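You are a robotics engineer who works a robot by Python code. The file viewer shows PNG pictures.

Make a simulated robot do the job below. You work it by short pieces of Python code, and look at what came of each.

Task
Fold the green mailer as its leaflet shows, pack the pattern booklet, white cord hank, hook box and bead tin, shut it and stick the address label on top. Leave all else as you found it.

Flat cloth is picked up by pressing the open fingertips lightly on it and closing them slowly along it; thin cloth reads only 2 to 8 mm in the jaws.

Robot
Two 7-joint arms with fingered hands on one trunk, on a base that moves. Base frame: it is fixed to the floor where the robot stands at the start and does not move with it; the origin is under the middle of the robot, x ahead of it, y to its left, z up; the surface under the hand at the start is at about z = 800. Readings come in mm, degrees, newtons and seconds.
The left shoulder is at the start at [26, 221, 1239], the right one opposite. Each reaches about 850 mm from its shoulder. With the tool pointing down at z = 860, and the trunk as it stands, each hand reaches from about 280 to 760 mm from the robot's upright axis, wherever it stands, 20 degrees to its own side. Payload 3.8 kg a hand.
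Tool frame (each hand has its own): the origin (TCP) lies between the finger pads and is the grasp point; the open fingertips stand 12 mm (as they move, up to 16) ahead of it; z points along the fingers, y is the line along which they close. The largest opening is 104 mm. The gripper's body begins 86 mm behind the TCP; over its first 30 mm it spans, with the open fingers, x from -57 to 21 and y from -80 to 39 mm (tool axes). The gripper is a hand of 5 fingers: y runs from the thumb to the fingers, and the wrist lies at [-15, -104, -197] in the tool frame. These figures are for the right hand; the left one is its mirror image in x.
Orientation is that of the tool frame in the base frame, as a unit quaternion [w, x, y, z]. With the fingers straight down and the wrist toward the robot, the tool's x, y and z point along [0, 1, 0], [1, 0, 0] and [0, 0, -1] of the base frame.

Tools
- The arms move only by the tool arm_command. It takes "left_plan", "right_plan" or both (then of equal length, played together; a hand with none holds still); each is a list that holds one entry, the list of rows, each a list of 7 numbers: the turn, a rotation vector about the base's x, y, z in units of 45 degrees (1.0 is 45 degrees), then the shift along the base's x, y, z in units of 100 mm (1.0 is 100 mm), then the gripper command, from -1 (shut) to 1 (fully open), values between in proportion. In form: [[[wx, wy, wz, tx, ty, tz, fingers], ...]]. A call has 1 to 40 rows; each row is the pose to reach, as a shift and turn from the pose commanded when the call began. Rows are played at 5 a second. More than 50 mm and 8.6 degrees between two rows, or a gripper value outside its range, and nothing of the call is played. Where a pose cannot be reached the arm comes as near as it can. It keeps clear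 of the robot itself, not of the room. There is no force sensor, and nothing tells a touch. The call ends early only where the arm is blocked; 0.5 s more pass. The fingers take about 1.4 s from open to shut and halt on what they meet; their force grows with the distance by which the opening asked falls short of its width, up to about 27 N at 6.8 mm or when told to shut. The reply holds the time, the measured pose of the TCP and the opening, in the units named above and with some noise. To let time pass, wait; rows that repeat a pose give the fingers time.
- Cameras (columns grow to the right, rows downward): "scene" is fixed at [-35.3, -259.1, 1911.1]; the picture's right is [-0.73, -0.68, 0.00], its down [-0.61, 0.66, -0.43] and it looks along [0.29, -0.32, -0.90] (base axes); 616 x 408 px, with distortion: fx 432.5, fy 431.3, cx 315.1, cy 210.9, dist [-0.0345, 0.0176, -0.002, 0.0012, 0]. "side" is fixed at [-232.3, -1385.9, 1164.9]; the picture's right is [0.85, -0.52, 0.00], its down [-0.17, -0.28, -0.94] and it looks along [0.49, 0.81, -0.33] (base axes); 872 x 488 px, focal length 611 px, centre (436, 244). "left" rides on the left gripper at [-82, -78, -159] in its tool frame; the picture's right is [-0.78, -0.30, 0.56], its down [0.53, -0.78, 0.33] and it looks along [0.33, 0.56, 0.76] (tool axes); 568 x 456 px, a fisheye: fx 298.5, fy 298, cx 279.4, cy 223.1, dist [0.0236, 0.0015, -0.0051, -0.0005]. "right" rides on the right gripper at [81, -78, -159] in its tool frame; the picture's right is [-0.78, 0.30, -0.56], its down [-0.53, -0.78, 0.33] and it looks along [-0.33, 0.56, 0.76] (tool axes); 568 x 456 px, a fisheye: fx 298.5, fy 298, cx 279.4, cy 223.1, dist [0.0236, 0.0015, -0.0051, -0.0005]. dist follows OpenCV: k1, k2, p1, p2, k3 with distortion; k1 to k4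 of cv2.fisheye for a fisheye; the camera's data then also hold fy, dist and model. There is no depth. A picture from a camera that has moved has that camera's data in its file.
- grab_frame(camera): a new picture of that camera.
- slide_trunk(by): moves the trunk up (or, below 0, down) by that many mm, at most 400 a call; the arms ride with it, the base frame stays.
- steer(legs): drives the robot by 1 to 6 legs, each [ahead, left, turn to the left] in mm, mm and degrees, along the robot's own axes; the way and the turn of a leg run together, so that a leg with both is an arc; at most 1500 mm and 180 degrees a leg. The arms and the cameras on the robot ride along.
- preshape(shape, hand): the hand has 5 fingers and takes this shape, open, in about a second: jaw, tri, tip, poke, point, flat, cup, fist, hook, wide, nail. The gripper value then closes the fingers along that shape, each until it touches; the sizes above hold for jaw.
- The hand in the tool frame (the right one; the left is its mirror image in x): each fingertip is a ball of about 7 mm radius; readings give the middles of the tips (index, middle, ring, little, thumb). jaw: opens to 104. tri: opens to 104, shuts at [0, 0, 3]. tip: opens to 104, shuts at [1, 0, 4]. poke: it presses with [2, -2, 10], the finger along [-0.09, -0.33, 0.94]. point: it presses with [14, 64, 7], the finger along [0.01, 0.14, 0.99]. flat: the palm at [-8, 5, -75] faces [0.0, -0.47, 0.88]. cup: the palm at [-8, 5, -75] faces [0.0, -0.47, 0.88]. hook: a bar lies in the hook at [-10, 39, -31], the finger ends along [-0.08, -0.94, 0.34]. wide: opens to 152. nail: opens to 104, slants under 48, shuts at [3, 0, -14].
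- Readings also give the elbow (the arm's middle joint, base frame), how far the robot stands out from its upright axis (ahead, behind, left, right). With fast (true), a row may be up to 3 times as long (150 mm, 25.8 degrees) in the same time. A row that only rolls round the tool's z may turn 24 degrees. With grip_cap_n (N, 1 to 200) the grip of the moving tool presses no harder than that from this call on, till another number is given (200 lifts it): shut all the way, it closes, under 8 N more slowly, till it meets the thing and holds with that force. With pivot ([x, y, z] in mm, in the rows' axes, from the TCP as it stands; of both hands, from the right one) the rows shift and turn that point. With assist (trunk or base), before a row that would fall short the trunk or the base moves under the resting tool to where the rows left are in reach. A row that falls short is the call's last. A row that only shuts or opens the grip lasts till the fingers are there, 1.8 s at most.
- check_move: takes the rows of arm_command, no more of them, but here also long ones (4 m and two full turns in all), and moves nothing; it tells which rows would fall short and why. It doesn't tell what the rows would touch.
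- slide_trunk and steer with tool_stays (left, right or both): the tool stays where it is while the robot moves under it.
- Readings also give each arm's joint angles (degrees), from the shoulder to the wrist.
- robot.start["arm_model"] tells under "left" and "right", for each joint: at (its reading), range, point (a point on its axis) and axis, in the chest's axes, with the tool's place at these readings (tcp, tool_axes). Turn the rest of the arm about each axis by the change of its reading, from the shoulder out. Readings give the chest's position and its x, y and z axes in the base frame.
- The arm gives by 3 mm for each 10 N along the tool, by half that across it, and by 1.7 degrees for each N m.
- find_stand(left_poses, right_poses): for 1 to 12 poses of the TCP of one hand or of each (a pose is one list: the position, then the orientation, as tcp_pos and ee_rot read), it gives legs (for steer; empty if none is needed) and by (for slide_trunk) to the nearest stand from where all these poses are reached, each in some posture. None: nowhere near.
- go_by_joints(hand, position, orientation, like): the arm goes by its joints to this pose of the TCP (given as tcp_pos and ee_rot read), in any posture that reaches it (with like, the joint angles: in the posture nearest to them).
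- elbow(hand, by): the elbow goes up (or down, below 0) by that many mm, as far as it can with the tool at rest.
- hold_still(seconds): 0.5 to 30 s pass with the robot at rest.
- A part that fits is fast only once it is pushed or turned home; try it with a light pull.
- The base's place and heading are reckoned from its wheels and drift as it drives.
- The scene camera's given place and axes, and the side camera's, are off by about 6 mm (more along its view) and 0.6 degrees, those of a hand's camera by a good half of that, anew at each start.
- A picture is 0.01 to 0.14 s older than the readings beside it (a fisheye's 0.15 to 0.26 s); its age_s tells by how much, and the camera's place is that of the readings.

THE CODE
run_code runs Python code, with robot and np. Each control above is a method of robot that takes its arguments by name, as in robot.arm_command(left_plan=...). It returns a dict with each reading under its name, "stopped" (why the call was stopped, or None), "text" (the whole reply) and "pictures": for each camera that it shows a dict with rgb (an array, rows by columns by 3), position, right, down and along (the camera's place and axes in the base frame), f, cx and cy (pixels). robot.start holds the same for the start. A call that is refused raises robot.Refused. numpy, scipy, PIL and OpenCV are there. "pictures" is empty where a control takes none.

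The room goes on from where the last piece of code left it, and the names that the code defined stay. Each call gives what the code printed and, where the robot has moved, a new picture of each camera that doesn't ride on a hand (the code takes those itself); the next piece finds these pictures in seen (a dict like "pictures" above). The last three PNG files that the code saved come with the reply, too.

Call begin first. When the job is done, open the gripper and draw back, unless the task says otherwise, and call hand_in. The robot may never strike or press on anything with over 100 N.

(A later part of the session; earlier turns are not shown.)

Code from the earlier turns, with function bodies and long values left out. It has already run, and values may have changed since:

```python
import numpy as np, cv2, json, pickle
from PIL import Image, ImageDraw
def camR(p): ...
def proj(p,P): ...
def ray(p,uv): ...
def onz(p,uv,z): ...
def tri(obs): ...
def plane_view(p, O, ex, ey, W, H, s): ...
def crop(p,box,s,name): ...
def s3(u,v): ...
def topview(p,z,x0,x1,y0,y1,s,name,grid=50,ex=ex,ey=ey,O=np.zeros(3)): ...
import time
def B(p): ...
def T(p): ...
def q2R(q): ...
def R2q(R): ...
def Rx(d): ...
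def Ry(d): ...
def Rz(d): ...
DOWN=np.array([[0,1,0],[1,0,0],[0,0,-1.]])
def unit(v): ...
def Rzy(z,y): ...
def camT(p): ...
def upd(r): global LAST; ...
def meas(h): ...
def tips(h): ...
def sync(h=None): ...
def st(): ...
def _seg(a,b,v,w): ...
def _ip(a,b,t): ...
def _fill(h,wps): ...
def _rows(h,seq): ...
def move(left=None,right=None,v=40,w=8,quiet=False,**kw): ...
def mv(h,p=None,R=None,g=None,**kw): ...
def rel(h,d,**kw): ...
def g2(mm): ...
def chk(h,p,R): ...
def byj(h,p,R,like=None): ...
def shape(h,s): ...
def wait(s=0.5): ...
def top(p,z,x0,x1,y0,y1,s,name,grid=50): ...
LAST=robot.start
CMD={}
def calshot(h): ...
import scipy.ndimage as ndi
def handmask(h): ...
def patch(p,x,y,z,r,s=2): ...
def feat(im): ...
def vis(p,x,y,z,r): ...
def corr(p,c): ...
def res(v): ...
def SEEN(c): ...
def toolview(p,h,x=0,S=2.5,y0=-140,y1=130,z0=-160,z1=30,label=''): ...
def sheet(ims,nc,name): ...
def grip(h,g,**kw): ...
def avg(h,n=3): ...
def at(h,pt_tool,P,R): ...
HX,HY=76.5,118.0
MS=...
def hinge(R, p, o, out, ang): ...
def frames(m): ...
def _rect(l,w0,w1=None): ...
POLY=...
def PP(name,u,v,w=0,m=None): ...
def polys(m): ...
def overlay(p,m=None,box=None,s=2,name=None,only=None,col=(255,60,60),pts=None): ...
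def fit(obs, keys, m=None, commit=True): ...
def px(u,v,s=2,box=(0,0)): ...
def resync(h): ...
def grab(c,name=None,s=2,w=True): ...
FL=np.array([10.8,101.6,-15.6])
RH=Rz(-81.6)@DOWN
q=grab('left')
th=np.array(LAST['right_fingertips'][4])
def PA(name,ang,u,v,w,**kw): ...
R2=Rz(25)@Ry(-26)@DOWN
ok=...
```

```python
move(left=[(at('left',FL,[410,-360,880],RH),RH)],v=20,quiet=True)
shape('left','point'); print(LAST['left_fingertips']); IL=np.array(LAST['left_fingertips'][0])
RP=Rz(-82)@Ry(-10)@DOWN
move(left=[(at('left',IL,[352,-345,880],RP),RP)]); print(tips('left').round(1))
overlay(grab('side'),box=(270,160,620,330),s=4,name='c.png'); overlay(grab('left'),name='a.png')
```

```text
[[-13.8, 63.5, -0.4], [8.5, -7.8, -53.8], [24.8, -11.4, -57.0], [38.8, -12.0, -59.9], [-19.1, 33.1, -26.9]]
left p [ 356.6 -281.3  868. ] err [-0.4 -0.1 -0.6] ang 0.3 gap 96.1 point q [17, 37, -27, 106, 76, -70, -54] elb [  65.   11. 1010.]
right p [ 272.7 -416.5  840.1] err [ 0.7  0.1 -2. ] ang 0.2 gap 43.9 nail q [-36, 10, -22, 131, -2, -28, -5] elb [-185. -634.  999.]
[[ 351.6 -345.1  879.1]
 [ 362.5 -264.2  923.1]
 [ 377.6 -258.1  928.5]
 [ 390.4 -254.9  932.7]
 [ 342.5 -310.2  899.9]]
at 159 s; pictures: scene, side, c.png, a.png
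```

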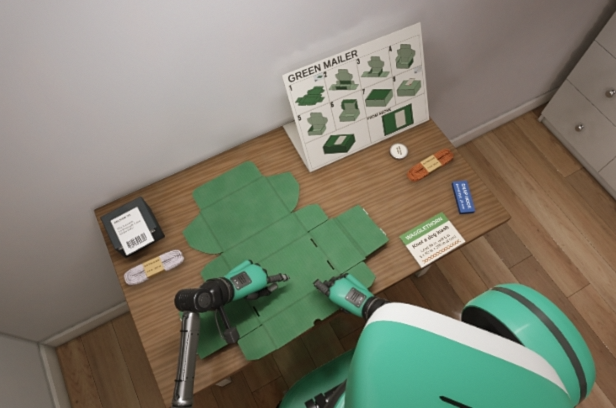

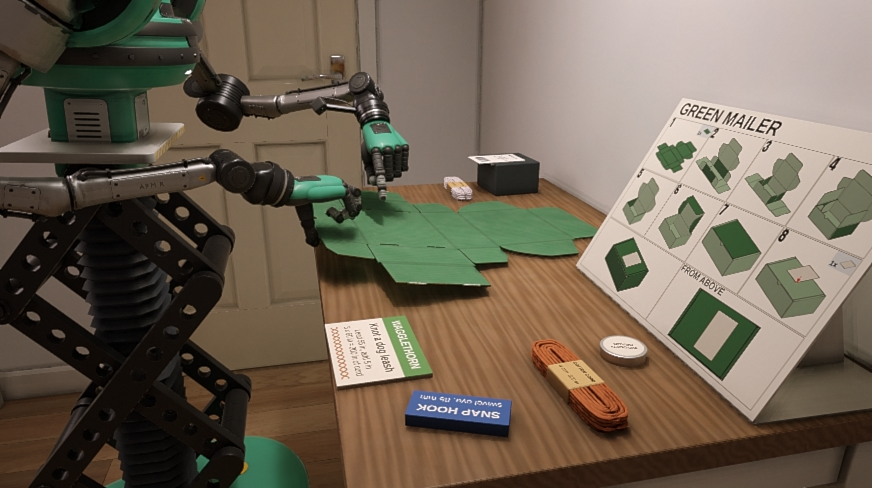

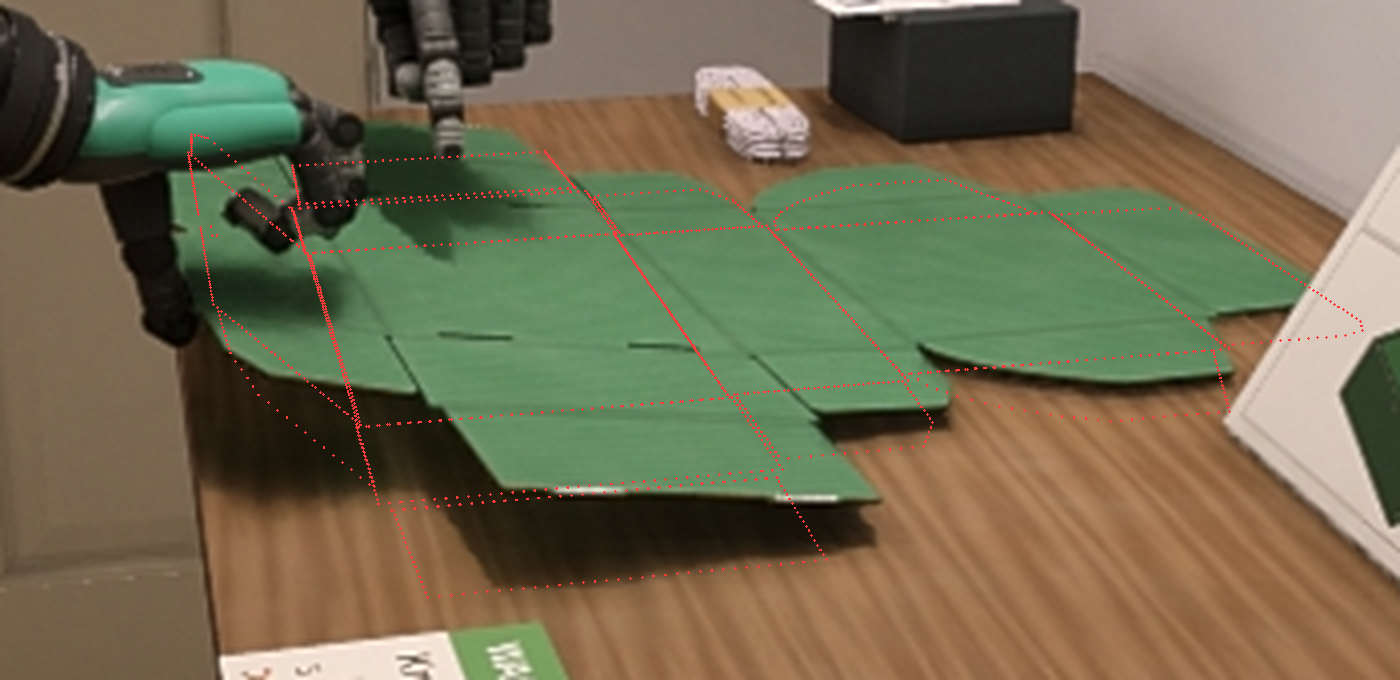

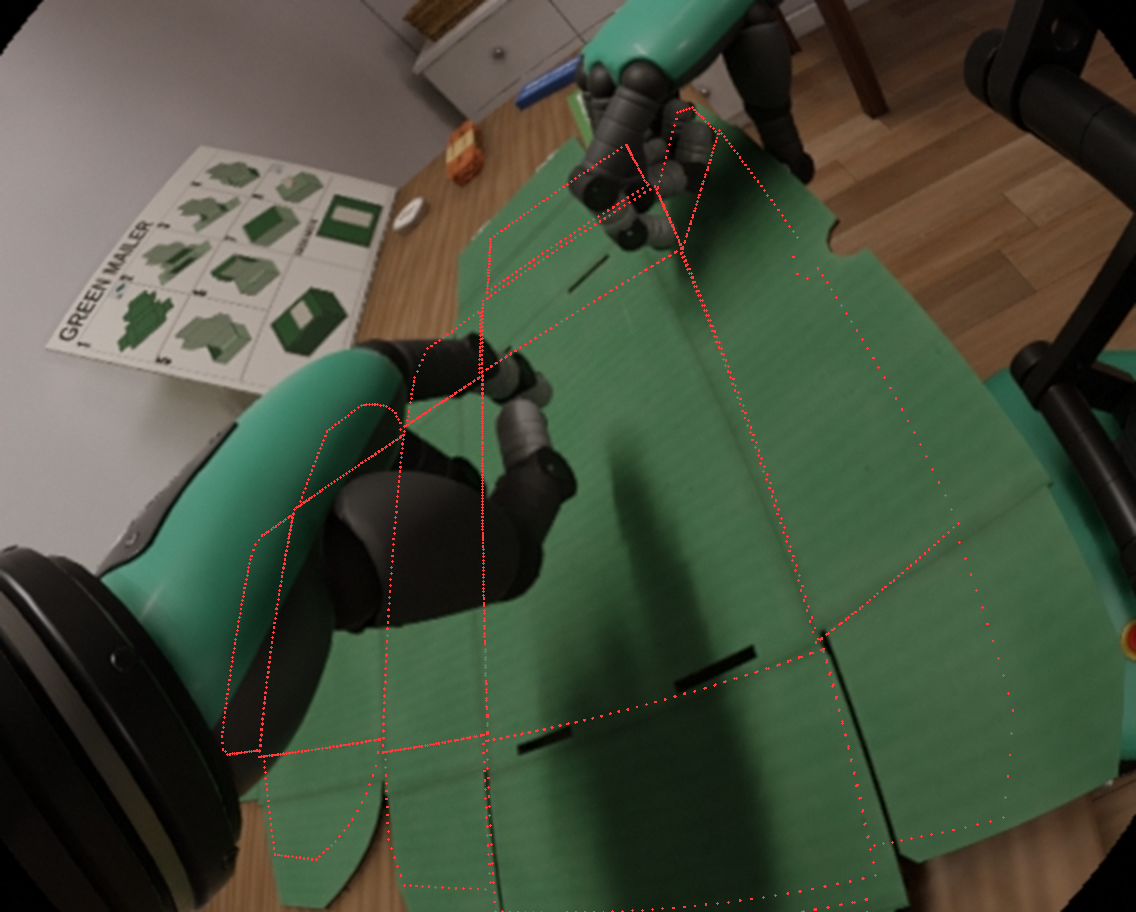

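```python
ps=grab('side'); pl=grab('left'); pc=grab('scene')
bx=(270,160)
obs=[(ps,px(387,336,4,bx),'base',(-HX,-HY+1)),(ps,px(752,354,4,bx),'base',(HX,-HY+1)),(ps,px(918,344,4,bx),'lid',(0,-107)),(ps,px(1216,316,4,bx),'lid',(149.5,-105)),
(ps,px(504,484,4,bx),'iR',(76,-70.5)),(ps,px(881,498,4,bx),'iR',(76,70.5)),(ps,px(476,335,4,bx),'base',(-40,-111.7)),
(pl,px(822,631),'base',(-HX,HY-1)),(pl,px(716,667),'base',(-40,111.7)),(pl,px(588,273),'base',(-40,-111.7)),(pl,px(544,740),'base',(40,111.7)),(pl,px(868,249),'F',(78,-10)),(pl,px(838,218),'F',(78,10)),(pl,px(1053,483),'F',(78,-114.8)),(pl,px(384,780),'lid',(0,107))]
fit(obs,['x','y','z','yaw','pitch','roll','F','Bk','lid','oR'])
overlay(ps,box=(270,160,620,330),s=4,name='c.png'); overlay(pc,box=(130,130,430,390),s=4,name='a.png')
print(PP('F',78,60),PP('F',78,80),tips('right')[4])
```

```text
{'x': 373.8, 'y': -351.5, 'z': 825.6, 'yaw': 4.3, 'pitch': 8.5, 'roll': -0.7, 'F': 3.6, 'Bk': 4.7, 'lid': 1.6, 'oR': -0.3} res [-0.   0.  -2.  -0.6 -3.1 -1.6 -1.9 -0.1 -0.5  0.6 -0.1 -0.8 -0.9  0.2
 -1.   1.5 -0.4  0.3 -1.   0.1  0.8 -0.4 -0.8  0.2  0.7  1.9 -1.7 -2.2
  0.9 -0.2]
[ 227.01278699 -422.59494229  854.09416508] [ 228.54723368 -442.5346177   854.3282974 ] [ 241.29669299 -429.14610432  839.97429815]
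at 160 s; pictures: scene, side, c.png, a.png
```

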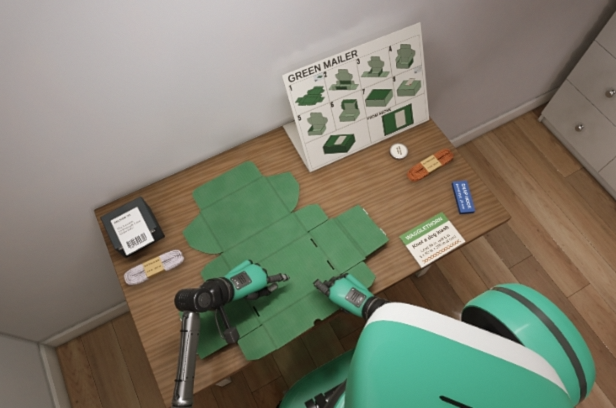

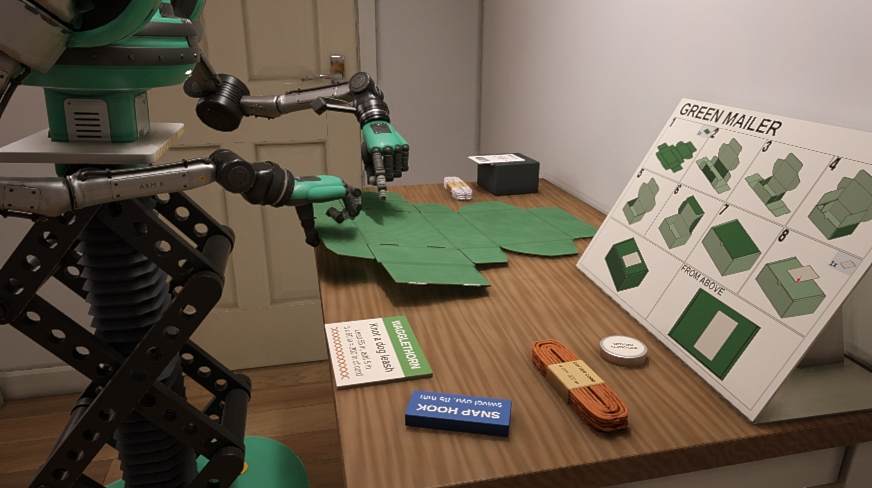

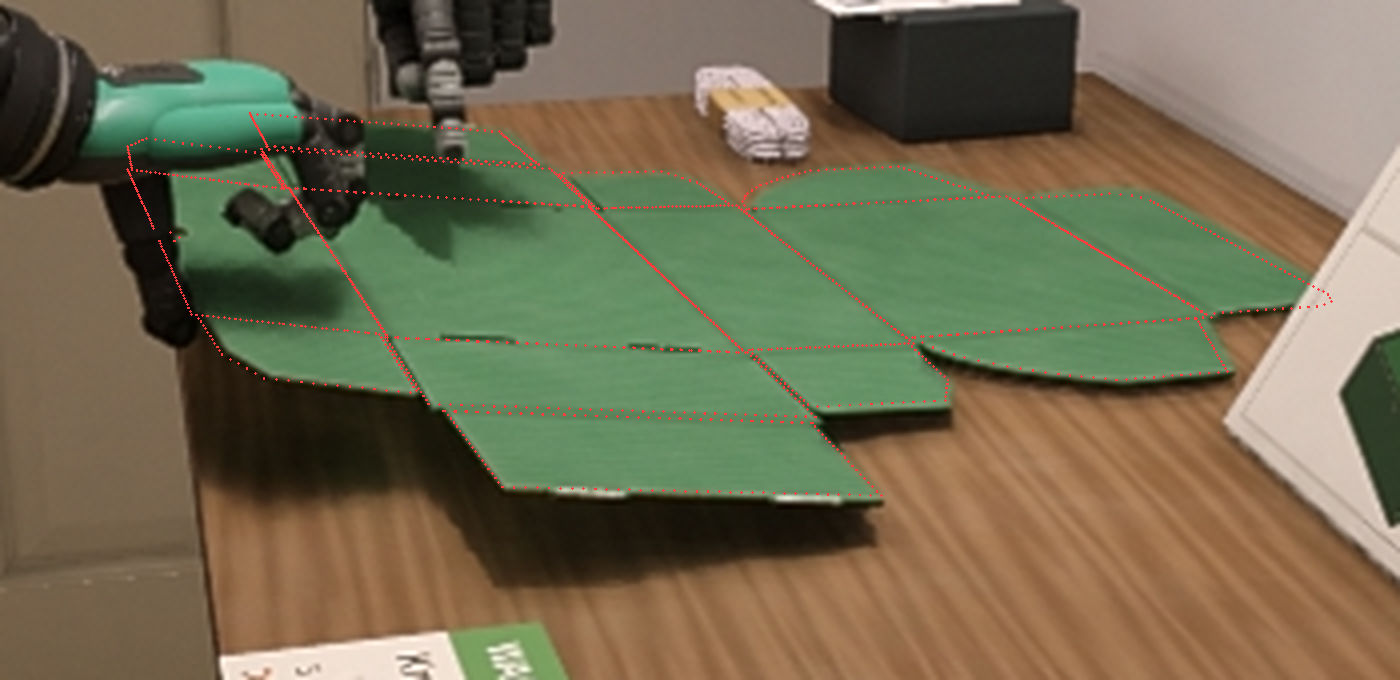

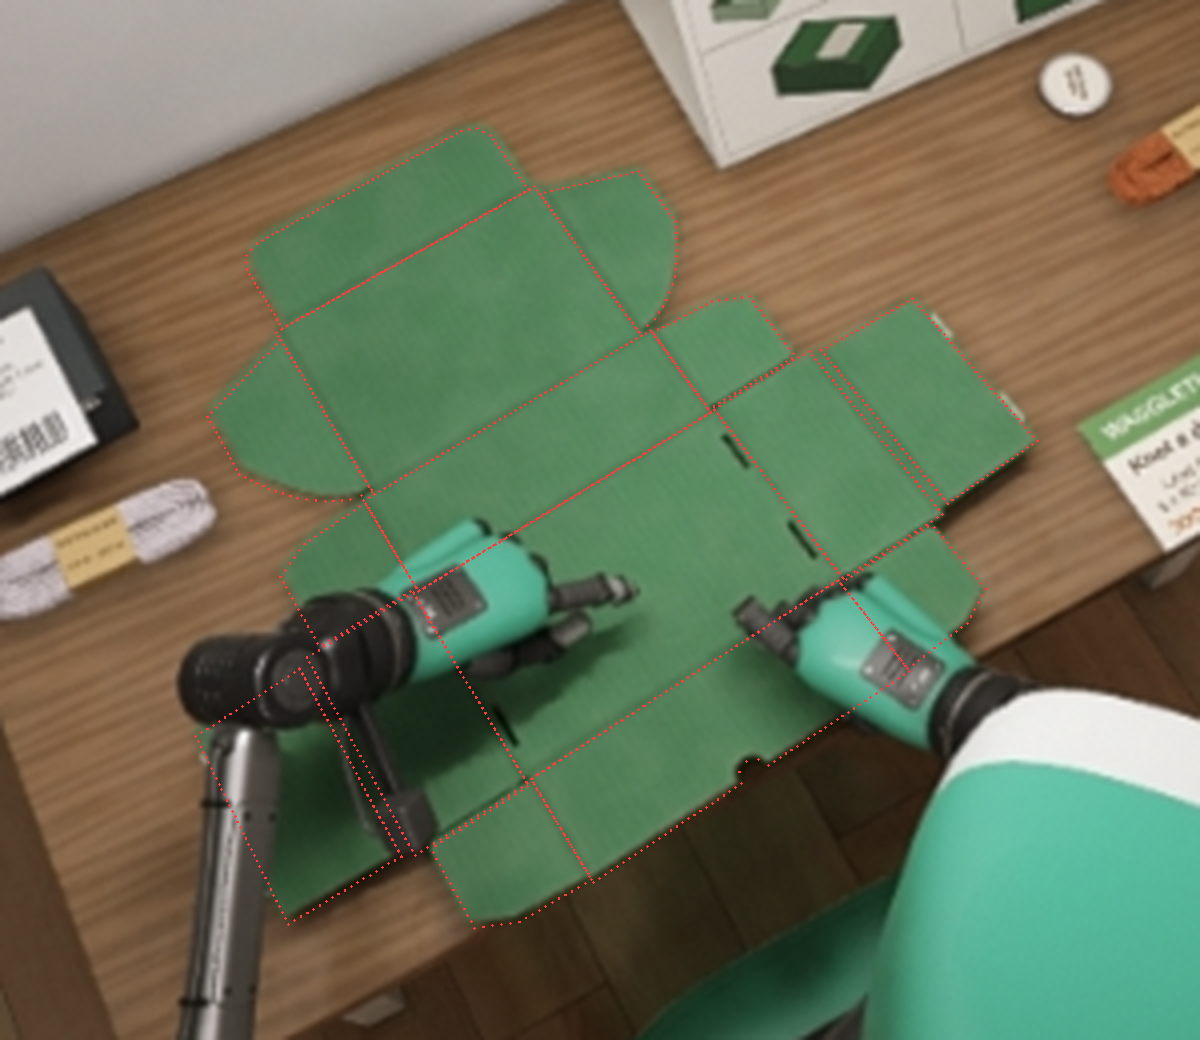

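```python
move(left=[(at('left',IL,[352,-368,850],RP),RP)],quiet=True)
move(left=[(at('left',IL,[349,-368,820],RP),RP),(at('left',IL,[348,-368,802],RP),RP)],v=8); print(tips('left')[0].round(1),tips('right')[4].round(1))
MS.update(z=803.3,pitch=0,roll=0,F=45,Bk=0,lid=0,oR=0,x=371)
ps=grab('side'); pl=grab('left')
overlay(ps,box=(270,160,620,330),s=4,name='c.png'); overlay(pl,name='a.png')
```

```text
left p [ 354.3 -305.   795.5] err [ 1.3 -0.8  4.9] ang 1.7 gap 0.3 point q [15, 31, -31, 96, 75, -63, -63] elb [ 54. -12. 992.]
right p [ 272.8 -416.3  839.7] err [ 0.8  0.4 -2.4] ang 0.5 gap 44.3 nail q [-36, 10, -22, 131, -2, -27, -5] elb [-190. -637.  999.]
[ 349.7 -371.2  810.8] [ 242.5 -429.5  839.2]
at 163 s; pictures: scene, side, c.png, a.png
```

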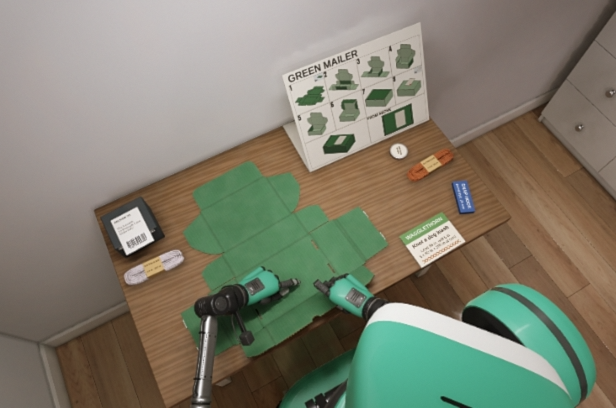

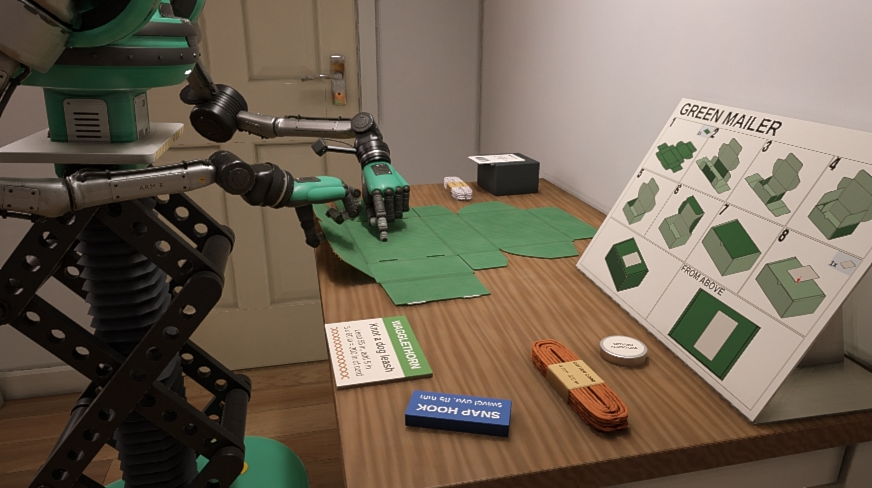

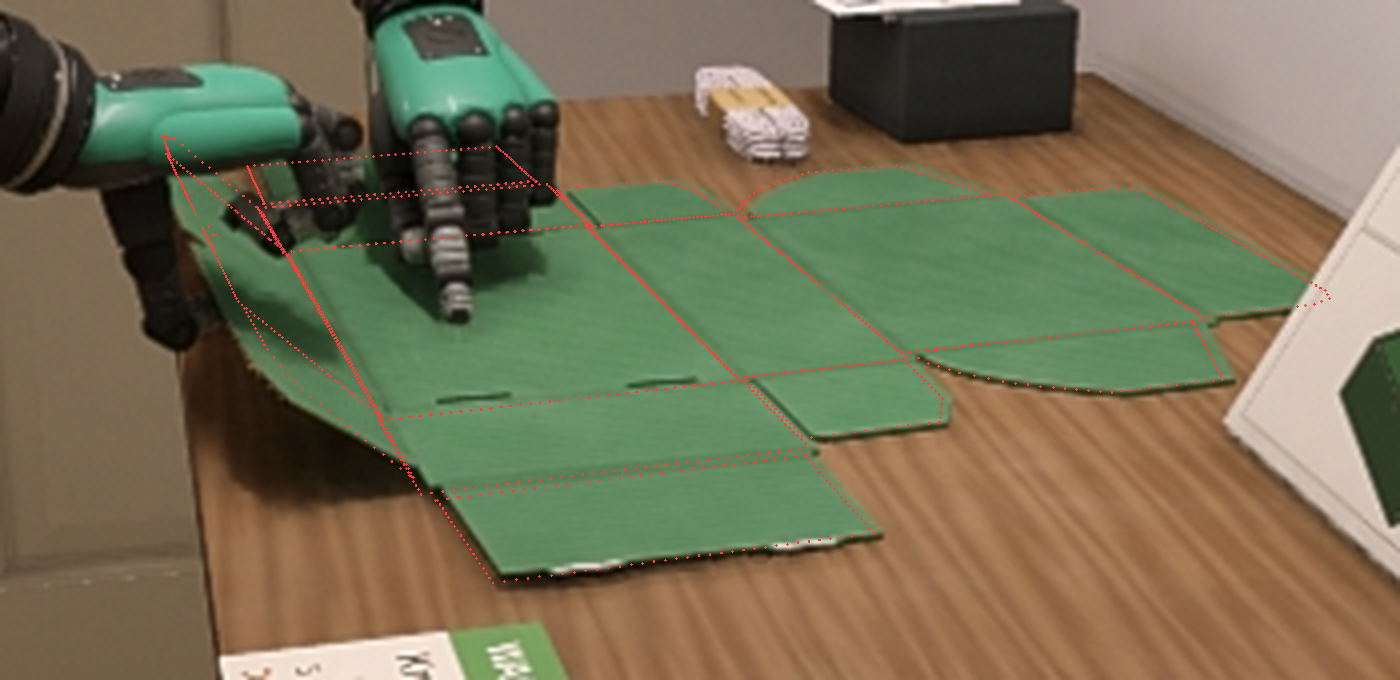

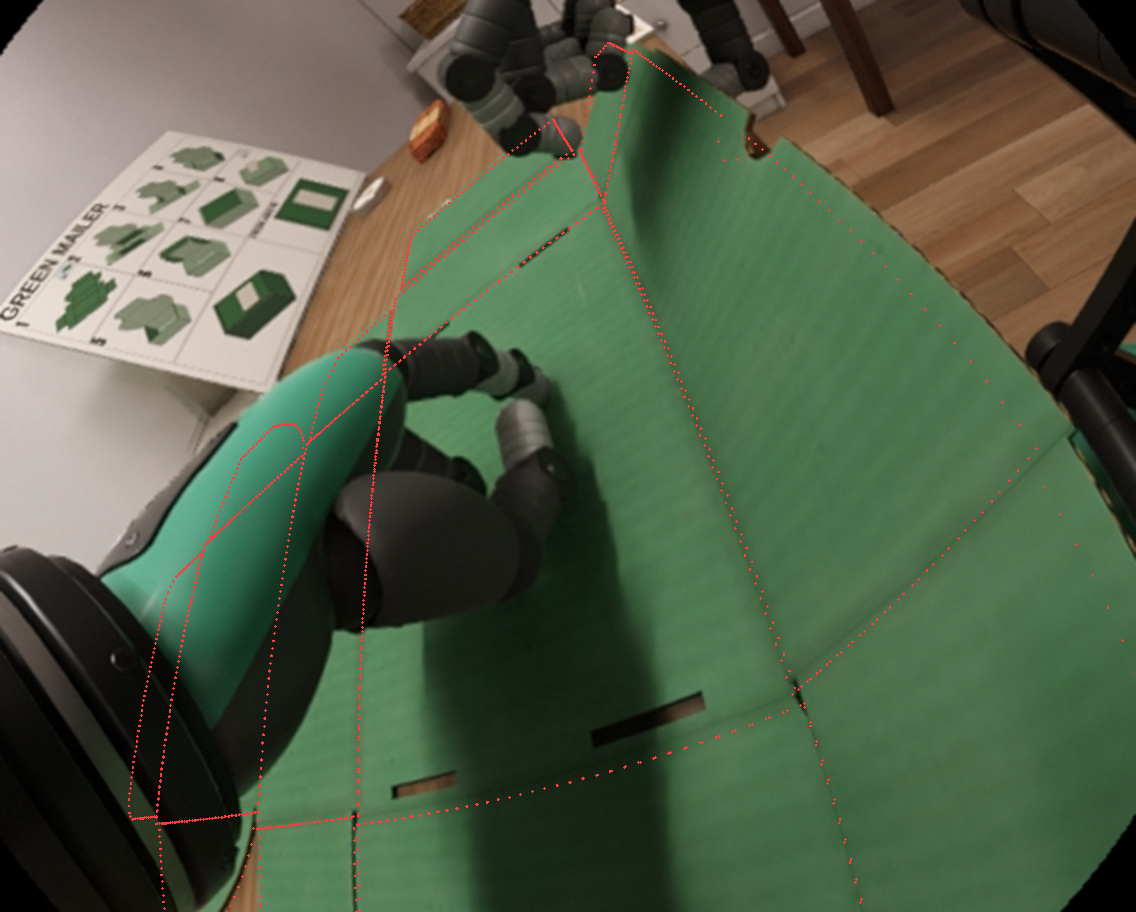

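```python
MS.update(x=373.5,y=-352)
def Rth(a): 
    t=np.clip((a-40)/60,0,1); return Rz(25-15*t)@Ry(-26+24*t)@DOWN
wp=[(at('right',th,PA('F',a,65,80,-10.5),Rth(a)),Rth(a)) for a in range(48,97,8)]
move(right=wp); print(tips('left')[0].round(1),tips('right')[4].round(1)); MS['F']=96
ps=grab('side'); pl=grab('left')
overlay(ps,box=(270,160,620,330),s=4,name='c.png'); overlay(pl,name='a.png')
```

```text
left p [ 355.8 -307.6  794.5] err [ 2.8 -3.4  3.9] ang 1.5 gap 95.8 point q [15, 31, -31, 96, 74, -63, -62] elb [ 55. -14. 993.]
right p [ 330.6 -431.5  855. ] err [-0.9  1.4  0.4] ang 0.3 gap 44.3 nail q [-11, 3, -25, 126, -12, -72, 12] elb [ -72. -596.  948.]
[ 351.5 -370.3  807. ] [ 299.3 -436.1  867.6]
at 165 s; pictures: scene, side, c.png, a.png
```

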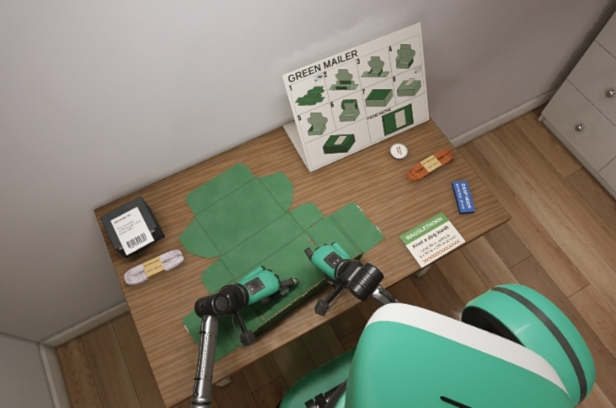

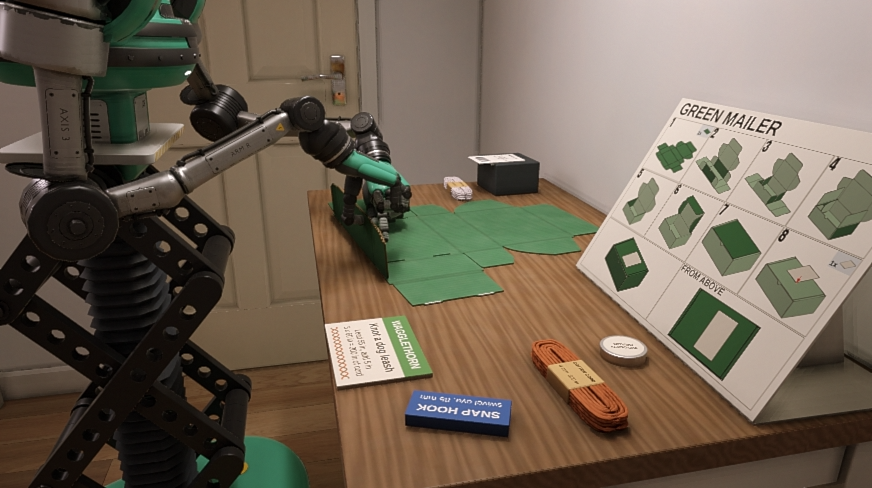

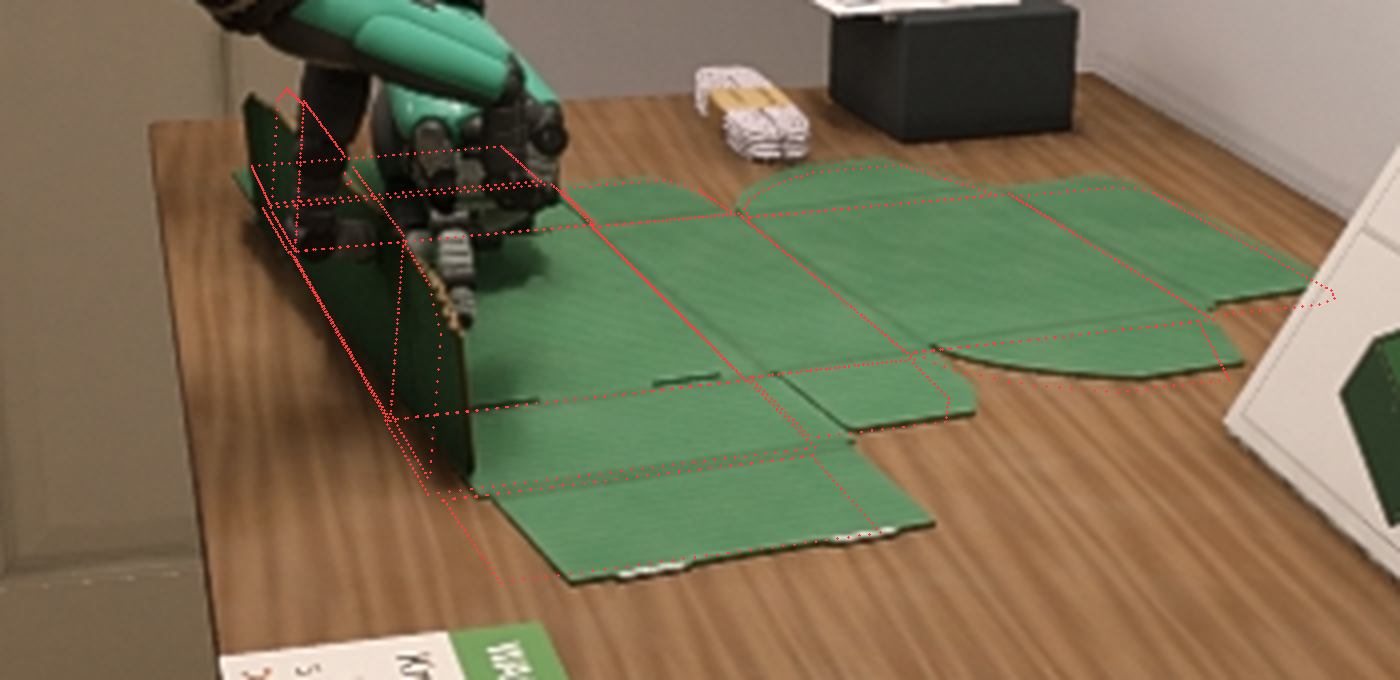

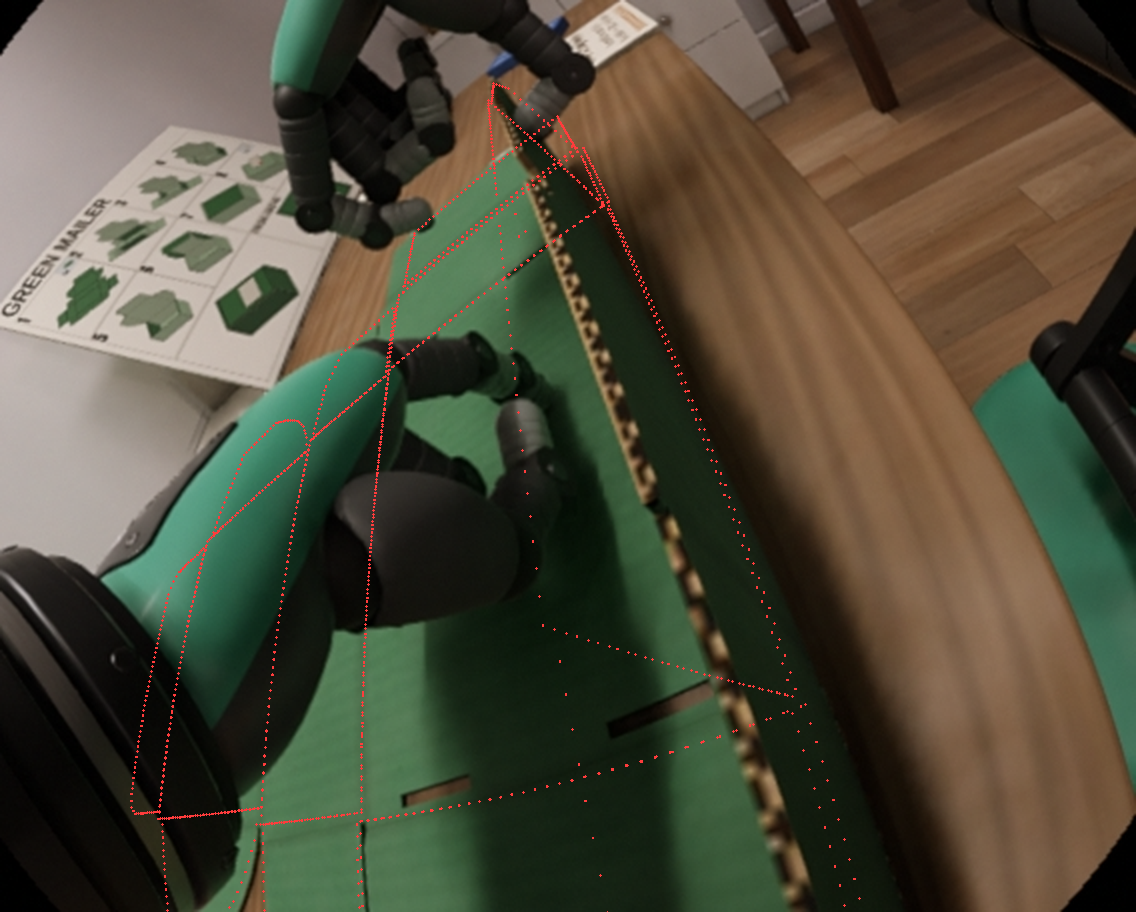

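```python
lib4=r'''
from scipy.optimize import minimize
def inpoly(P,Q):
    x,y=Q[:,0],Q[:,1]; c=np.zeros(len(Q),bool)
    for (x1,y1),(x2,y2) in zip(P,np.roll(P,-1,0)):
        c^=((y1>y)!=(y2>y))&(x<(x2-x1)*(y-y1)/(y2-y1+1e-12)+x1)
    return c
def hidden(cam,X,m,f=None):
    f=f or frames(m); hid=np.zeros(len(X),bool); D=X-cam; L=np.linalg.norm(D,axis=1)
    for k,P in POLY.items():
        R,p=f[k]; p=p-R[:,2]*1.5; den=D@R[:,2]; t=((p-cam)@R[:,2])/np.where(abs(den)<1e-9,1e-9,den)
        Q=(cam+D*t[:,None]-p)@R
        c=P.mean(0); Ps=c+(P-c)*0.97
        hid|=(t>0)&((1-t)*L>9)&inpoly(Ps,Q[:,:2])
    return hid
def samples(step=5):
    S=[]
    for k,P in POLY.items():
        for a,b in zip(P,np.roll(P,-1,0)):
            L=np.linalg.norm(b-a)
            if L<8 or k in('sL','sR'): continue
            n=int(L/step)+1; d=(b-a)/L
            for t in (np.arange(n)+.5)/n: S.append((k,*(a+(b-a)*t),*d))
    for sx in (-40,40):
        for sy in (-111.7,111.7): pass
    return S
_S=samples(); _SK=np.array([s[0] for s in _S]); _SP=np.array([[s[1],s[2],0] for s in _S]); _SD=np.array([[s[3],s[4],0] for s in _S]); _SI={k:np.where(_SK==k)[0] for k in POLY}
def spts(m,w=-0.8):
    f=frames(m); X=np.zeros_like(_SP); D=X.copy()
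    for k,i in _SI.items(): R,p=f[k]; X[i]=(_SP[i]+[0,0,w])@R.T+p; D[i]=_SD[i]@R.T
    return X,D
def overlay(p,m=None,box=None,s=2,name=None,only=None,col=(255,60,60),pts=None):
    m=m or MS; H,W=p['rgb'].shape[:2]; box=box or (0,0,W,H)
    rgb=(255*(p['rgb']/255.)**0.8).astype(np.uint8)
    im=Image.fromarray(rgb).crop(box); im=im.resize((int(im.width*s),int(im.height*s)),Image.LANCZOS); d=ImageDraw.Draw(im)
    X,D=spts(m); ok=~hidden(p['position'],X,m)
    if only is not None: ok&=np.isin(_SK,only)
    for u,v in (proj(p,X[ok])+.5-box[:2])*s: d.ellipse([u-1,v-1,u+1,v+1],fill=col)
    for P in (pts if pts is not None else []):
        u,v=(proj(p,P)[0]+.5-box[:2])*s; d.ellipse([u-3,v-3,u+3,v+3],outline=(255,255,0))
    if name: im.save(name)
    return im
def prep(p,sig):
    key='_g%g'%sig
    if key not in p:
        im=p['rgb'].astype(np.float32)+8; hsv=cv2.cvtColor(cv2.GaussianBlur(p['rgb'],(0,0),0.8),cv2.COLOR_RGB2HSV)
        gm=((hsv[...,0]>45)&(hsv[...,0]<72)&(hsv[...,1]>55)).astype(np.float32)
        near=cv2.dilate(cv2.erode(gm,np.ones((2,2))),np.ones((7,7)))
        ch=[np.log(im[...,1]),2*np.log(im[...,1]/im[...,0])]; J=0
        for c in ch:
            c=cv2.GaussianBlur(c,(0,0),0.7); gx=cv2.Sobel(c,cv2.CV_32F,1,0)/8; gy=cv2.Sobel(c,cv2.CV_32F,0,1)/8
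            J=J+np.dstack([gx*gx,gx*gy,gy*gy])
        mag=np.sqrt(J[...,0]+J[...,2])+1e-6; J=J/(mag**2)[...,None]*(np.tanh(mag/0.12)**1.0*near)[...,None]
        p[key]=cv2.GaussianBlur(J,(0,0),sig)
    return p[key]
def efit(pics,keys,m=None,sigs=(4,2,0.8),commit=True,only=None,scan=None):
    m0=m or MS; mm=dict(m0)
    def score(q,vis,sig):
        X,D=spts(q); tot=0
        for p,ok in zip(pics,vis):
            uv=proj(p,X[ok]); t=proj(p,X[ok]+D[ok])-uv; l=np.linalg.norm(t,axis=1)+1e-6; n=np.c_[-t[:,1],t[:,0]]/l[:,None]
            J=prep(p,sig); j=[ndi.map_coordinates(J[...,c],[uv[:,1],uv[:,0]],order=1) for c in range(3)]
            e=j[0]*n[:,0]**2+2*j[1]*n[:,0]*n[:,1]+j[2]*n[:,1]**2-0.35*(j[0]+j[2])
            tot+=(e*np.minimum(l,1.0)).sum()
        return tot
    def visf(q):
        X,_=spts(q); return [~hidden(p['position'],X,q)&(np.isin(_SK,only) if only else True) for p in pics]
    for k,rng in (scan or {}).items():
        sc_=[score({**mm,k:a},visf({**mm,k:a}),1.5) for a in rng]; mm[k]=float(rng[int(np.argmax(sc_))])
    for sig in sigs:
        vis=visf(mm); x0=np.array([mm[k] for k in keys]); sz=np.array([0.35 if k in('yaw','pitch','roll') else 1.2 for k in keys])*sig
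        r=minimize(lambda x:-score({**mm,**dict(zip(keys,x0+x*sz))},vis,sig),np.zeros(len(keys)),method='L-BFGS-B',bounds=[(-6,6)]*len(keys),options=dict(eps=0.05,maxiter=25))
        mm.update({k:float(a) for k,a in zip(keys,x0+r.x*sz)})
    print('fit',{k:round(mm[k],1) for k in keys},'score',round(-r.fun,1))
    if commit: m0.update(mm)
    return mm
def look(keys=None,cams=('side','scene','left','right'),show=('side','left'),**kw):
    global PICS
    wait(0.5); PICS={c:grab(c,w=False) for c in cams}
    if keys: efit(list(PICS.values()),keys,**kw)
    shw(show)
def shw(show,name='v.png',**kw):
    ims=[]
    for c in show:
        if c=='side': ims.append(overlay(PICS[c],box=(290,100,610,330),s=2.8,**kw))
        elif c=='scene': ims.append(overlay(PICS[c],box=(140,130,430,380),s=3,**kw))
        else: ims.append(overlay(PICS[c],s=1.6,**kw))
    sheet(ims,min(2,len(ims)),name)
'''
open('lib4.py','w').write(lib4); exec(lib4)
MS.update(yaw=7.3,x=378,y=-350,F=88)
look(['x','y','yaw','F'],show=())if False else None
wait(); PICS={c:grab(c,w=False) for c in ('side','scene','left','right')}; t0=time.time(); efit(list(PICS.values()),['x','y','yaw','F']); print(time.time()-t0)
wp=[(at('right',th,PA('F',a,66,80,-10.5),Rth(a)),Rth(a)) for a in (80,70,60,50,42)]
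move(right=wp,quiet=True); print(tips('right')[4].round(1))
look(['x','y','yaw','F'],scan={'F':np.arange(40,90,2)},show=('side','scene','left','right'))
```

```text
fit {'x': 377.2, 'y': -356.7, 'yaw': 8.1, 'F': 87.7} score 544.1
5.568662405014038
[ 257.7 -454.6  840.8]
fit {'x': 378.1, 'y': -355.6, 'yaw': 8.0, 'F': 53.1} score 503.9
at 168 s; pictures: scene, side, v.png
```

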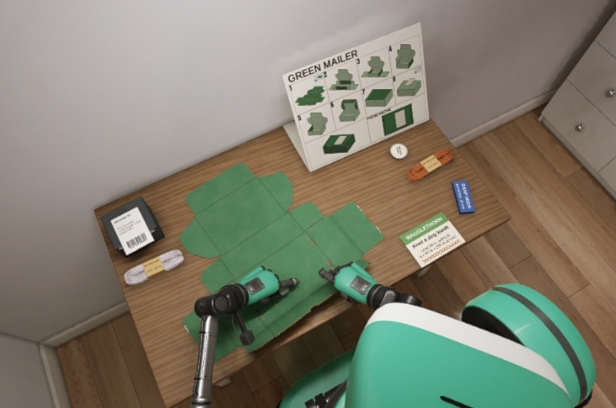

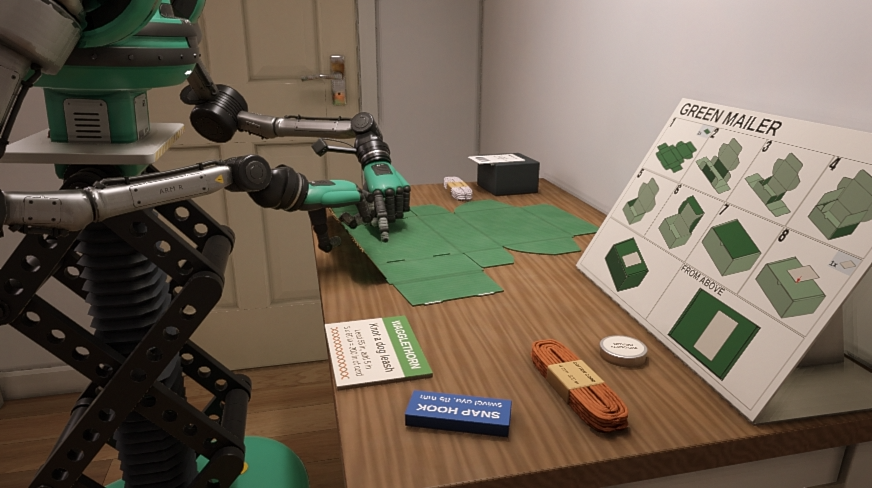

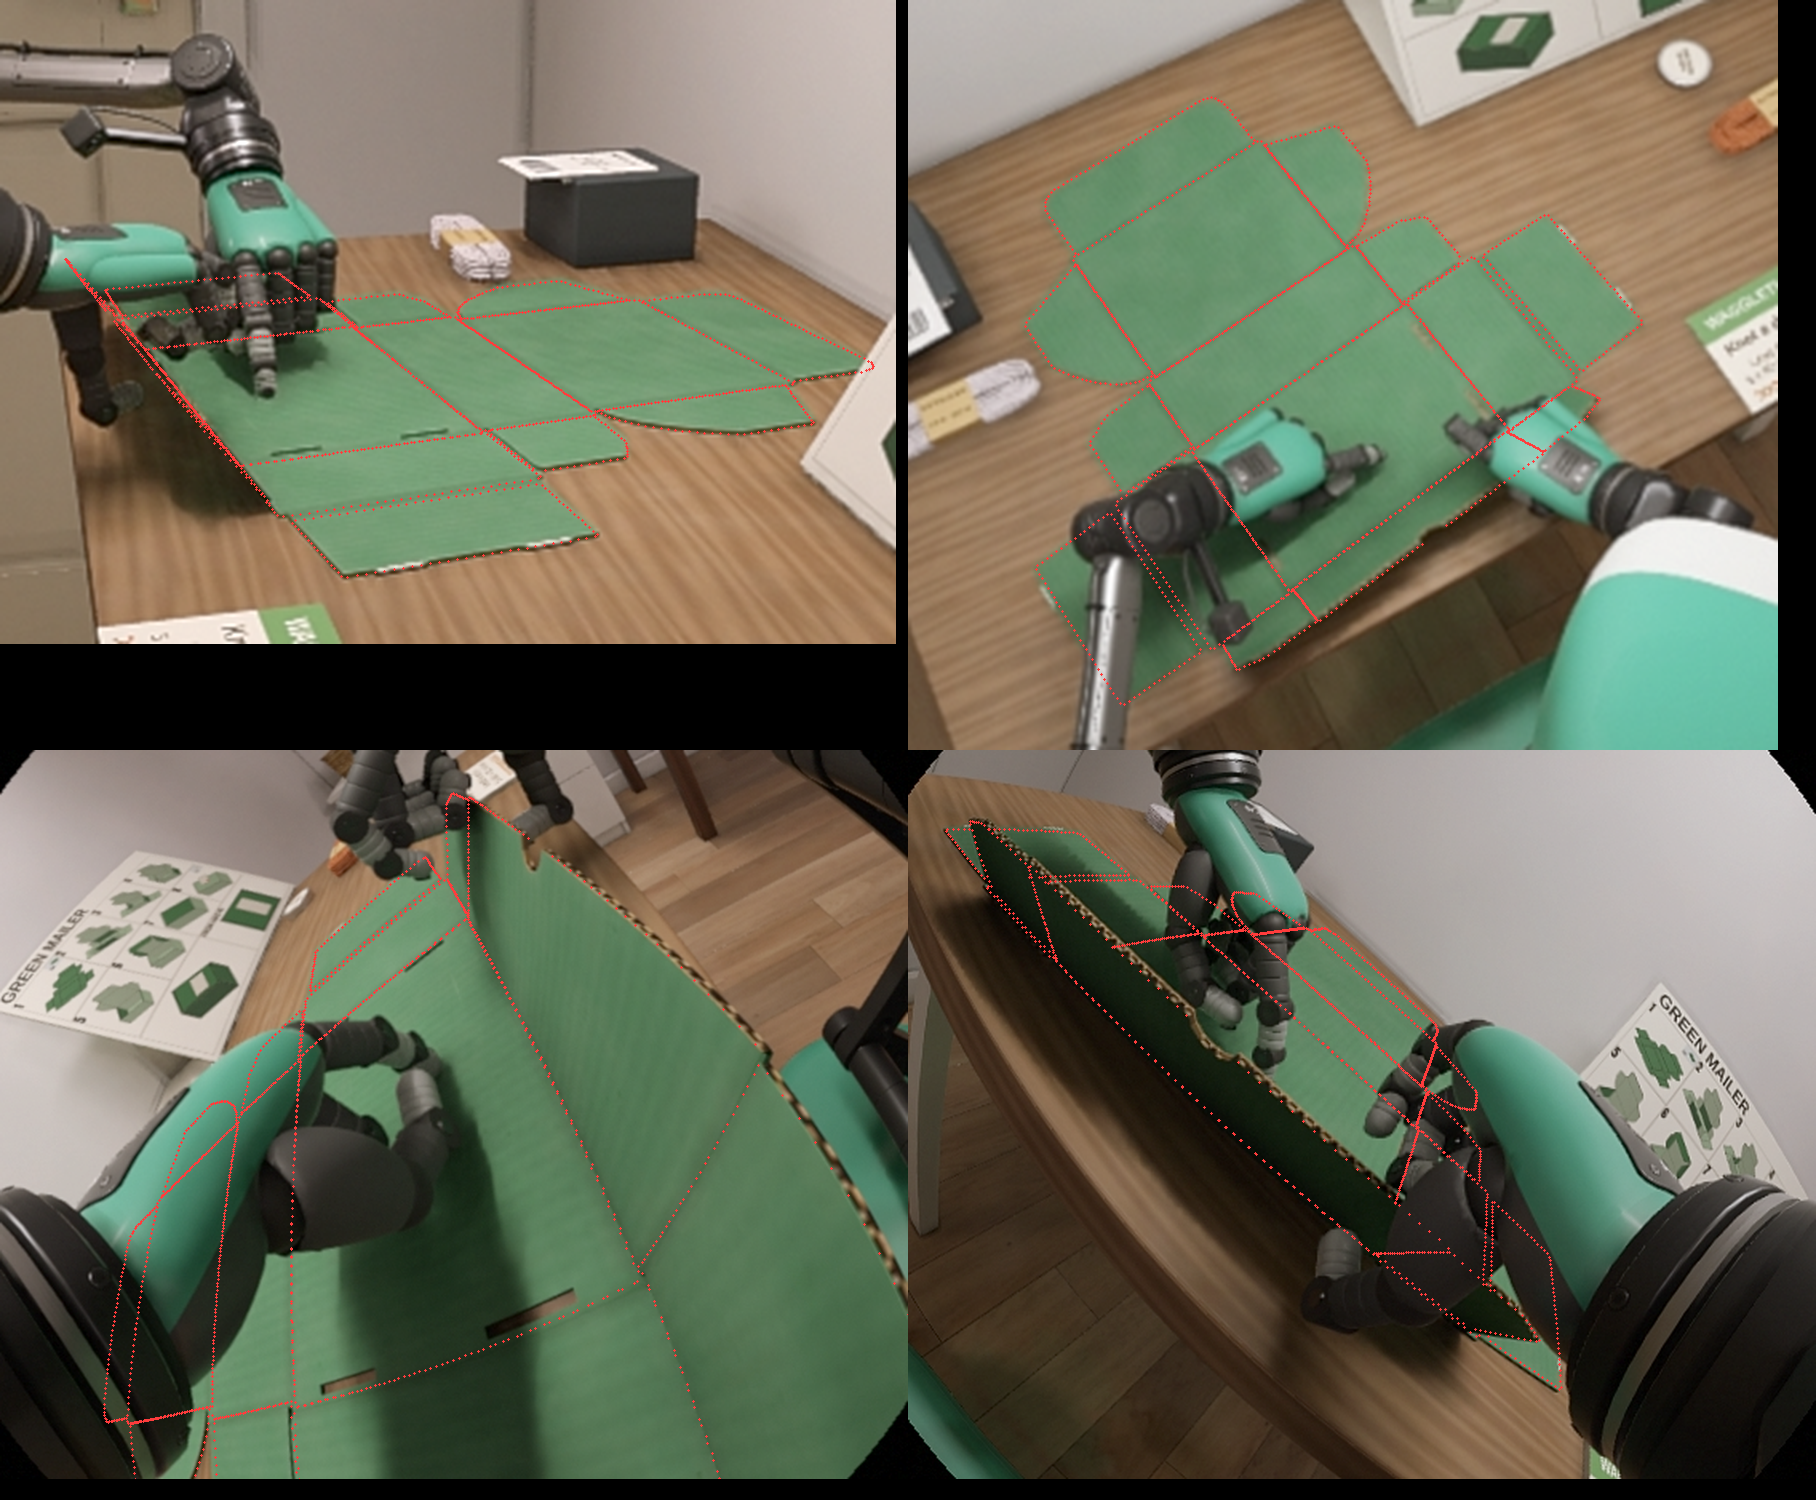

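```python
def BP(x,y,z=0): return PP('base',x,y,z)
move(right=[(CMD['right'][0]+[-22,-15,0],None),(CMD['right'][0]+[-22,-50,70],None)],quiet=True)
shape('right','point'); IR=np.array(LAST['right_fingertips'][0]); print(LAST['right_fingertips'])
move(left=[(at('left',IL,[348,-368,830],RP),RP),(at('left',IL,BP(25,-35,25),RP),RP),(at('left',IL,BP(25,-35,-4),RP),RP)],v=15,quiet=True); print(tips('left')[0].round(1))
R3=Rz(25)@Ry(-22)@DOWN
P0=PA('F',53,62,22,-30); print(P0)
print(chk('right',at('right',IR,P0,R3),R3))
```

```text
NOTE None ['right hand out of reach, approached as far as the arm can: row 3 (row 3: joint 4 at its end (1 is at the shoulder); short by 14.0 mm and 0.0 degrees)']
[[13.1, 62.4, 1.5], [-9.2, -8.4, -51.9], [-24.7, -9.5, -59.1], [-37.1, -11.3, -61.3], [18.9, 31.7, -25.7]]
[ 408.5 -387.3  808.5]
[ 246.02080415 -396.49199897  834.12385497]
every row is in reach
right fingertips at the last pose, as now bent (base frame): [[110.0, -452.0, 833.0], [30.0, -486.0, 863.0], [27.0, -501.0, 868.0], [26.0, -513.0, 871.0], [73.0, -453.0, 850.0]]
at 173 s; pictures: scene, side
```

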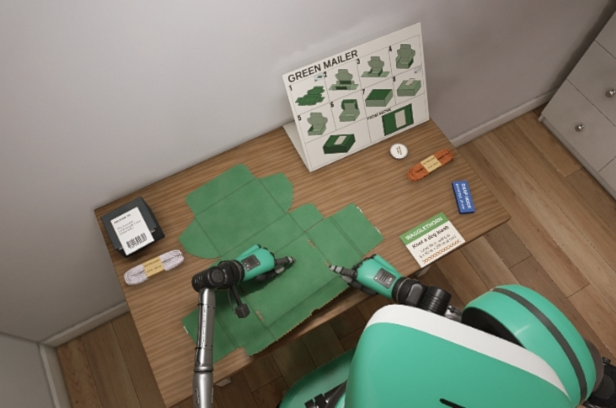

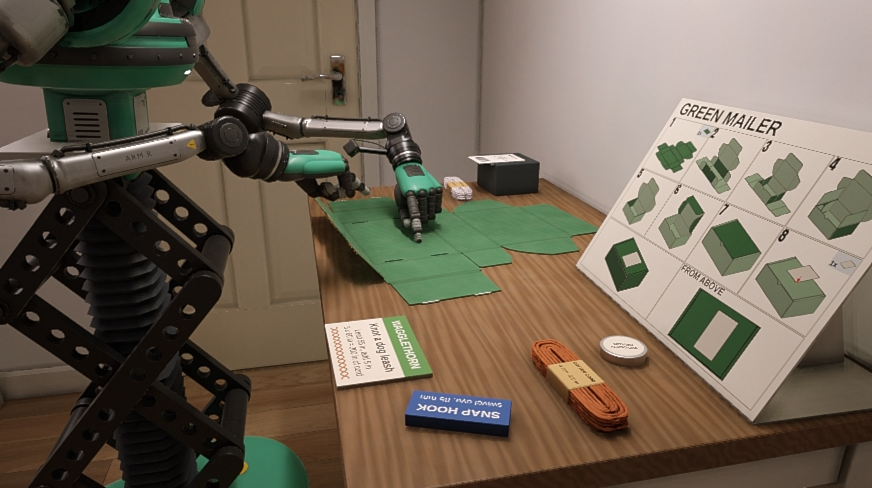

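```python
def trunk(by,stays='both'):
    kw=dict(tool_stays=stays) if stays else {}
    r=upd(robot.slide_trunk(by=by,**kw)); print(r['stopped'],r['trunk travel left (down, up)'],[l for l in r['text'].split('\n') if not any(l.startswith(k) for k in ('clock','left_','right_','trunk travel','robot x','stands out','chest ','at '))]); st()
trunk(80)
print(tips('right')[0].round(1),tips('left')[0].round(1))
R3=Rz(30)@Ry(-22)@DOWN
for P in ([236,-450,890],[236,-410,835]): print(chk('right',at('right',IR,P,R3),R3).split('\n')[0])
```

```text
None [-392.0, 65.0] []
left p [ 413.7 -324.7  793.6] err [ 1.  -1.7  5.7] ang 1.6 gap 0.0 point q [27, 16, -34, 58, 78, -60, -83] elb [ 113.  -94. 1079.]
right p [ 266.9 -485.3  893.5] err [ 0.1  1.5 -1.3] ang 0.2 gap 0.0 point q [-36, 30, -18, 127, -3, -21, 17] elb [-170. -732. 1100.]
[ 310.  -449.3  916.6] [ 409.3 -387.3  806. ]
every row is in reach
every row is in reach
at 175 s; pictures: scene, side
```

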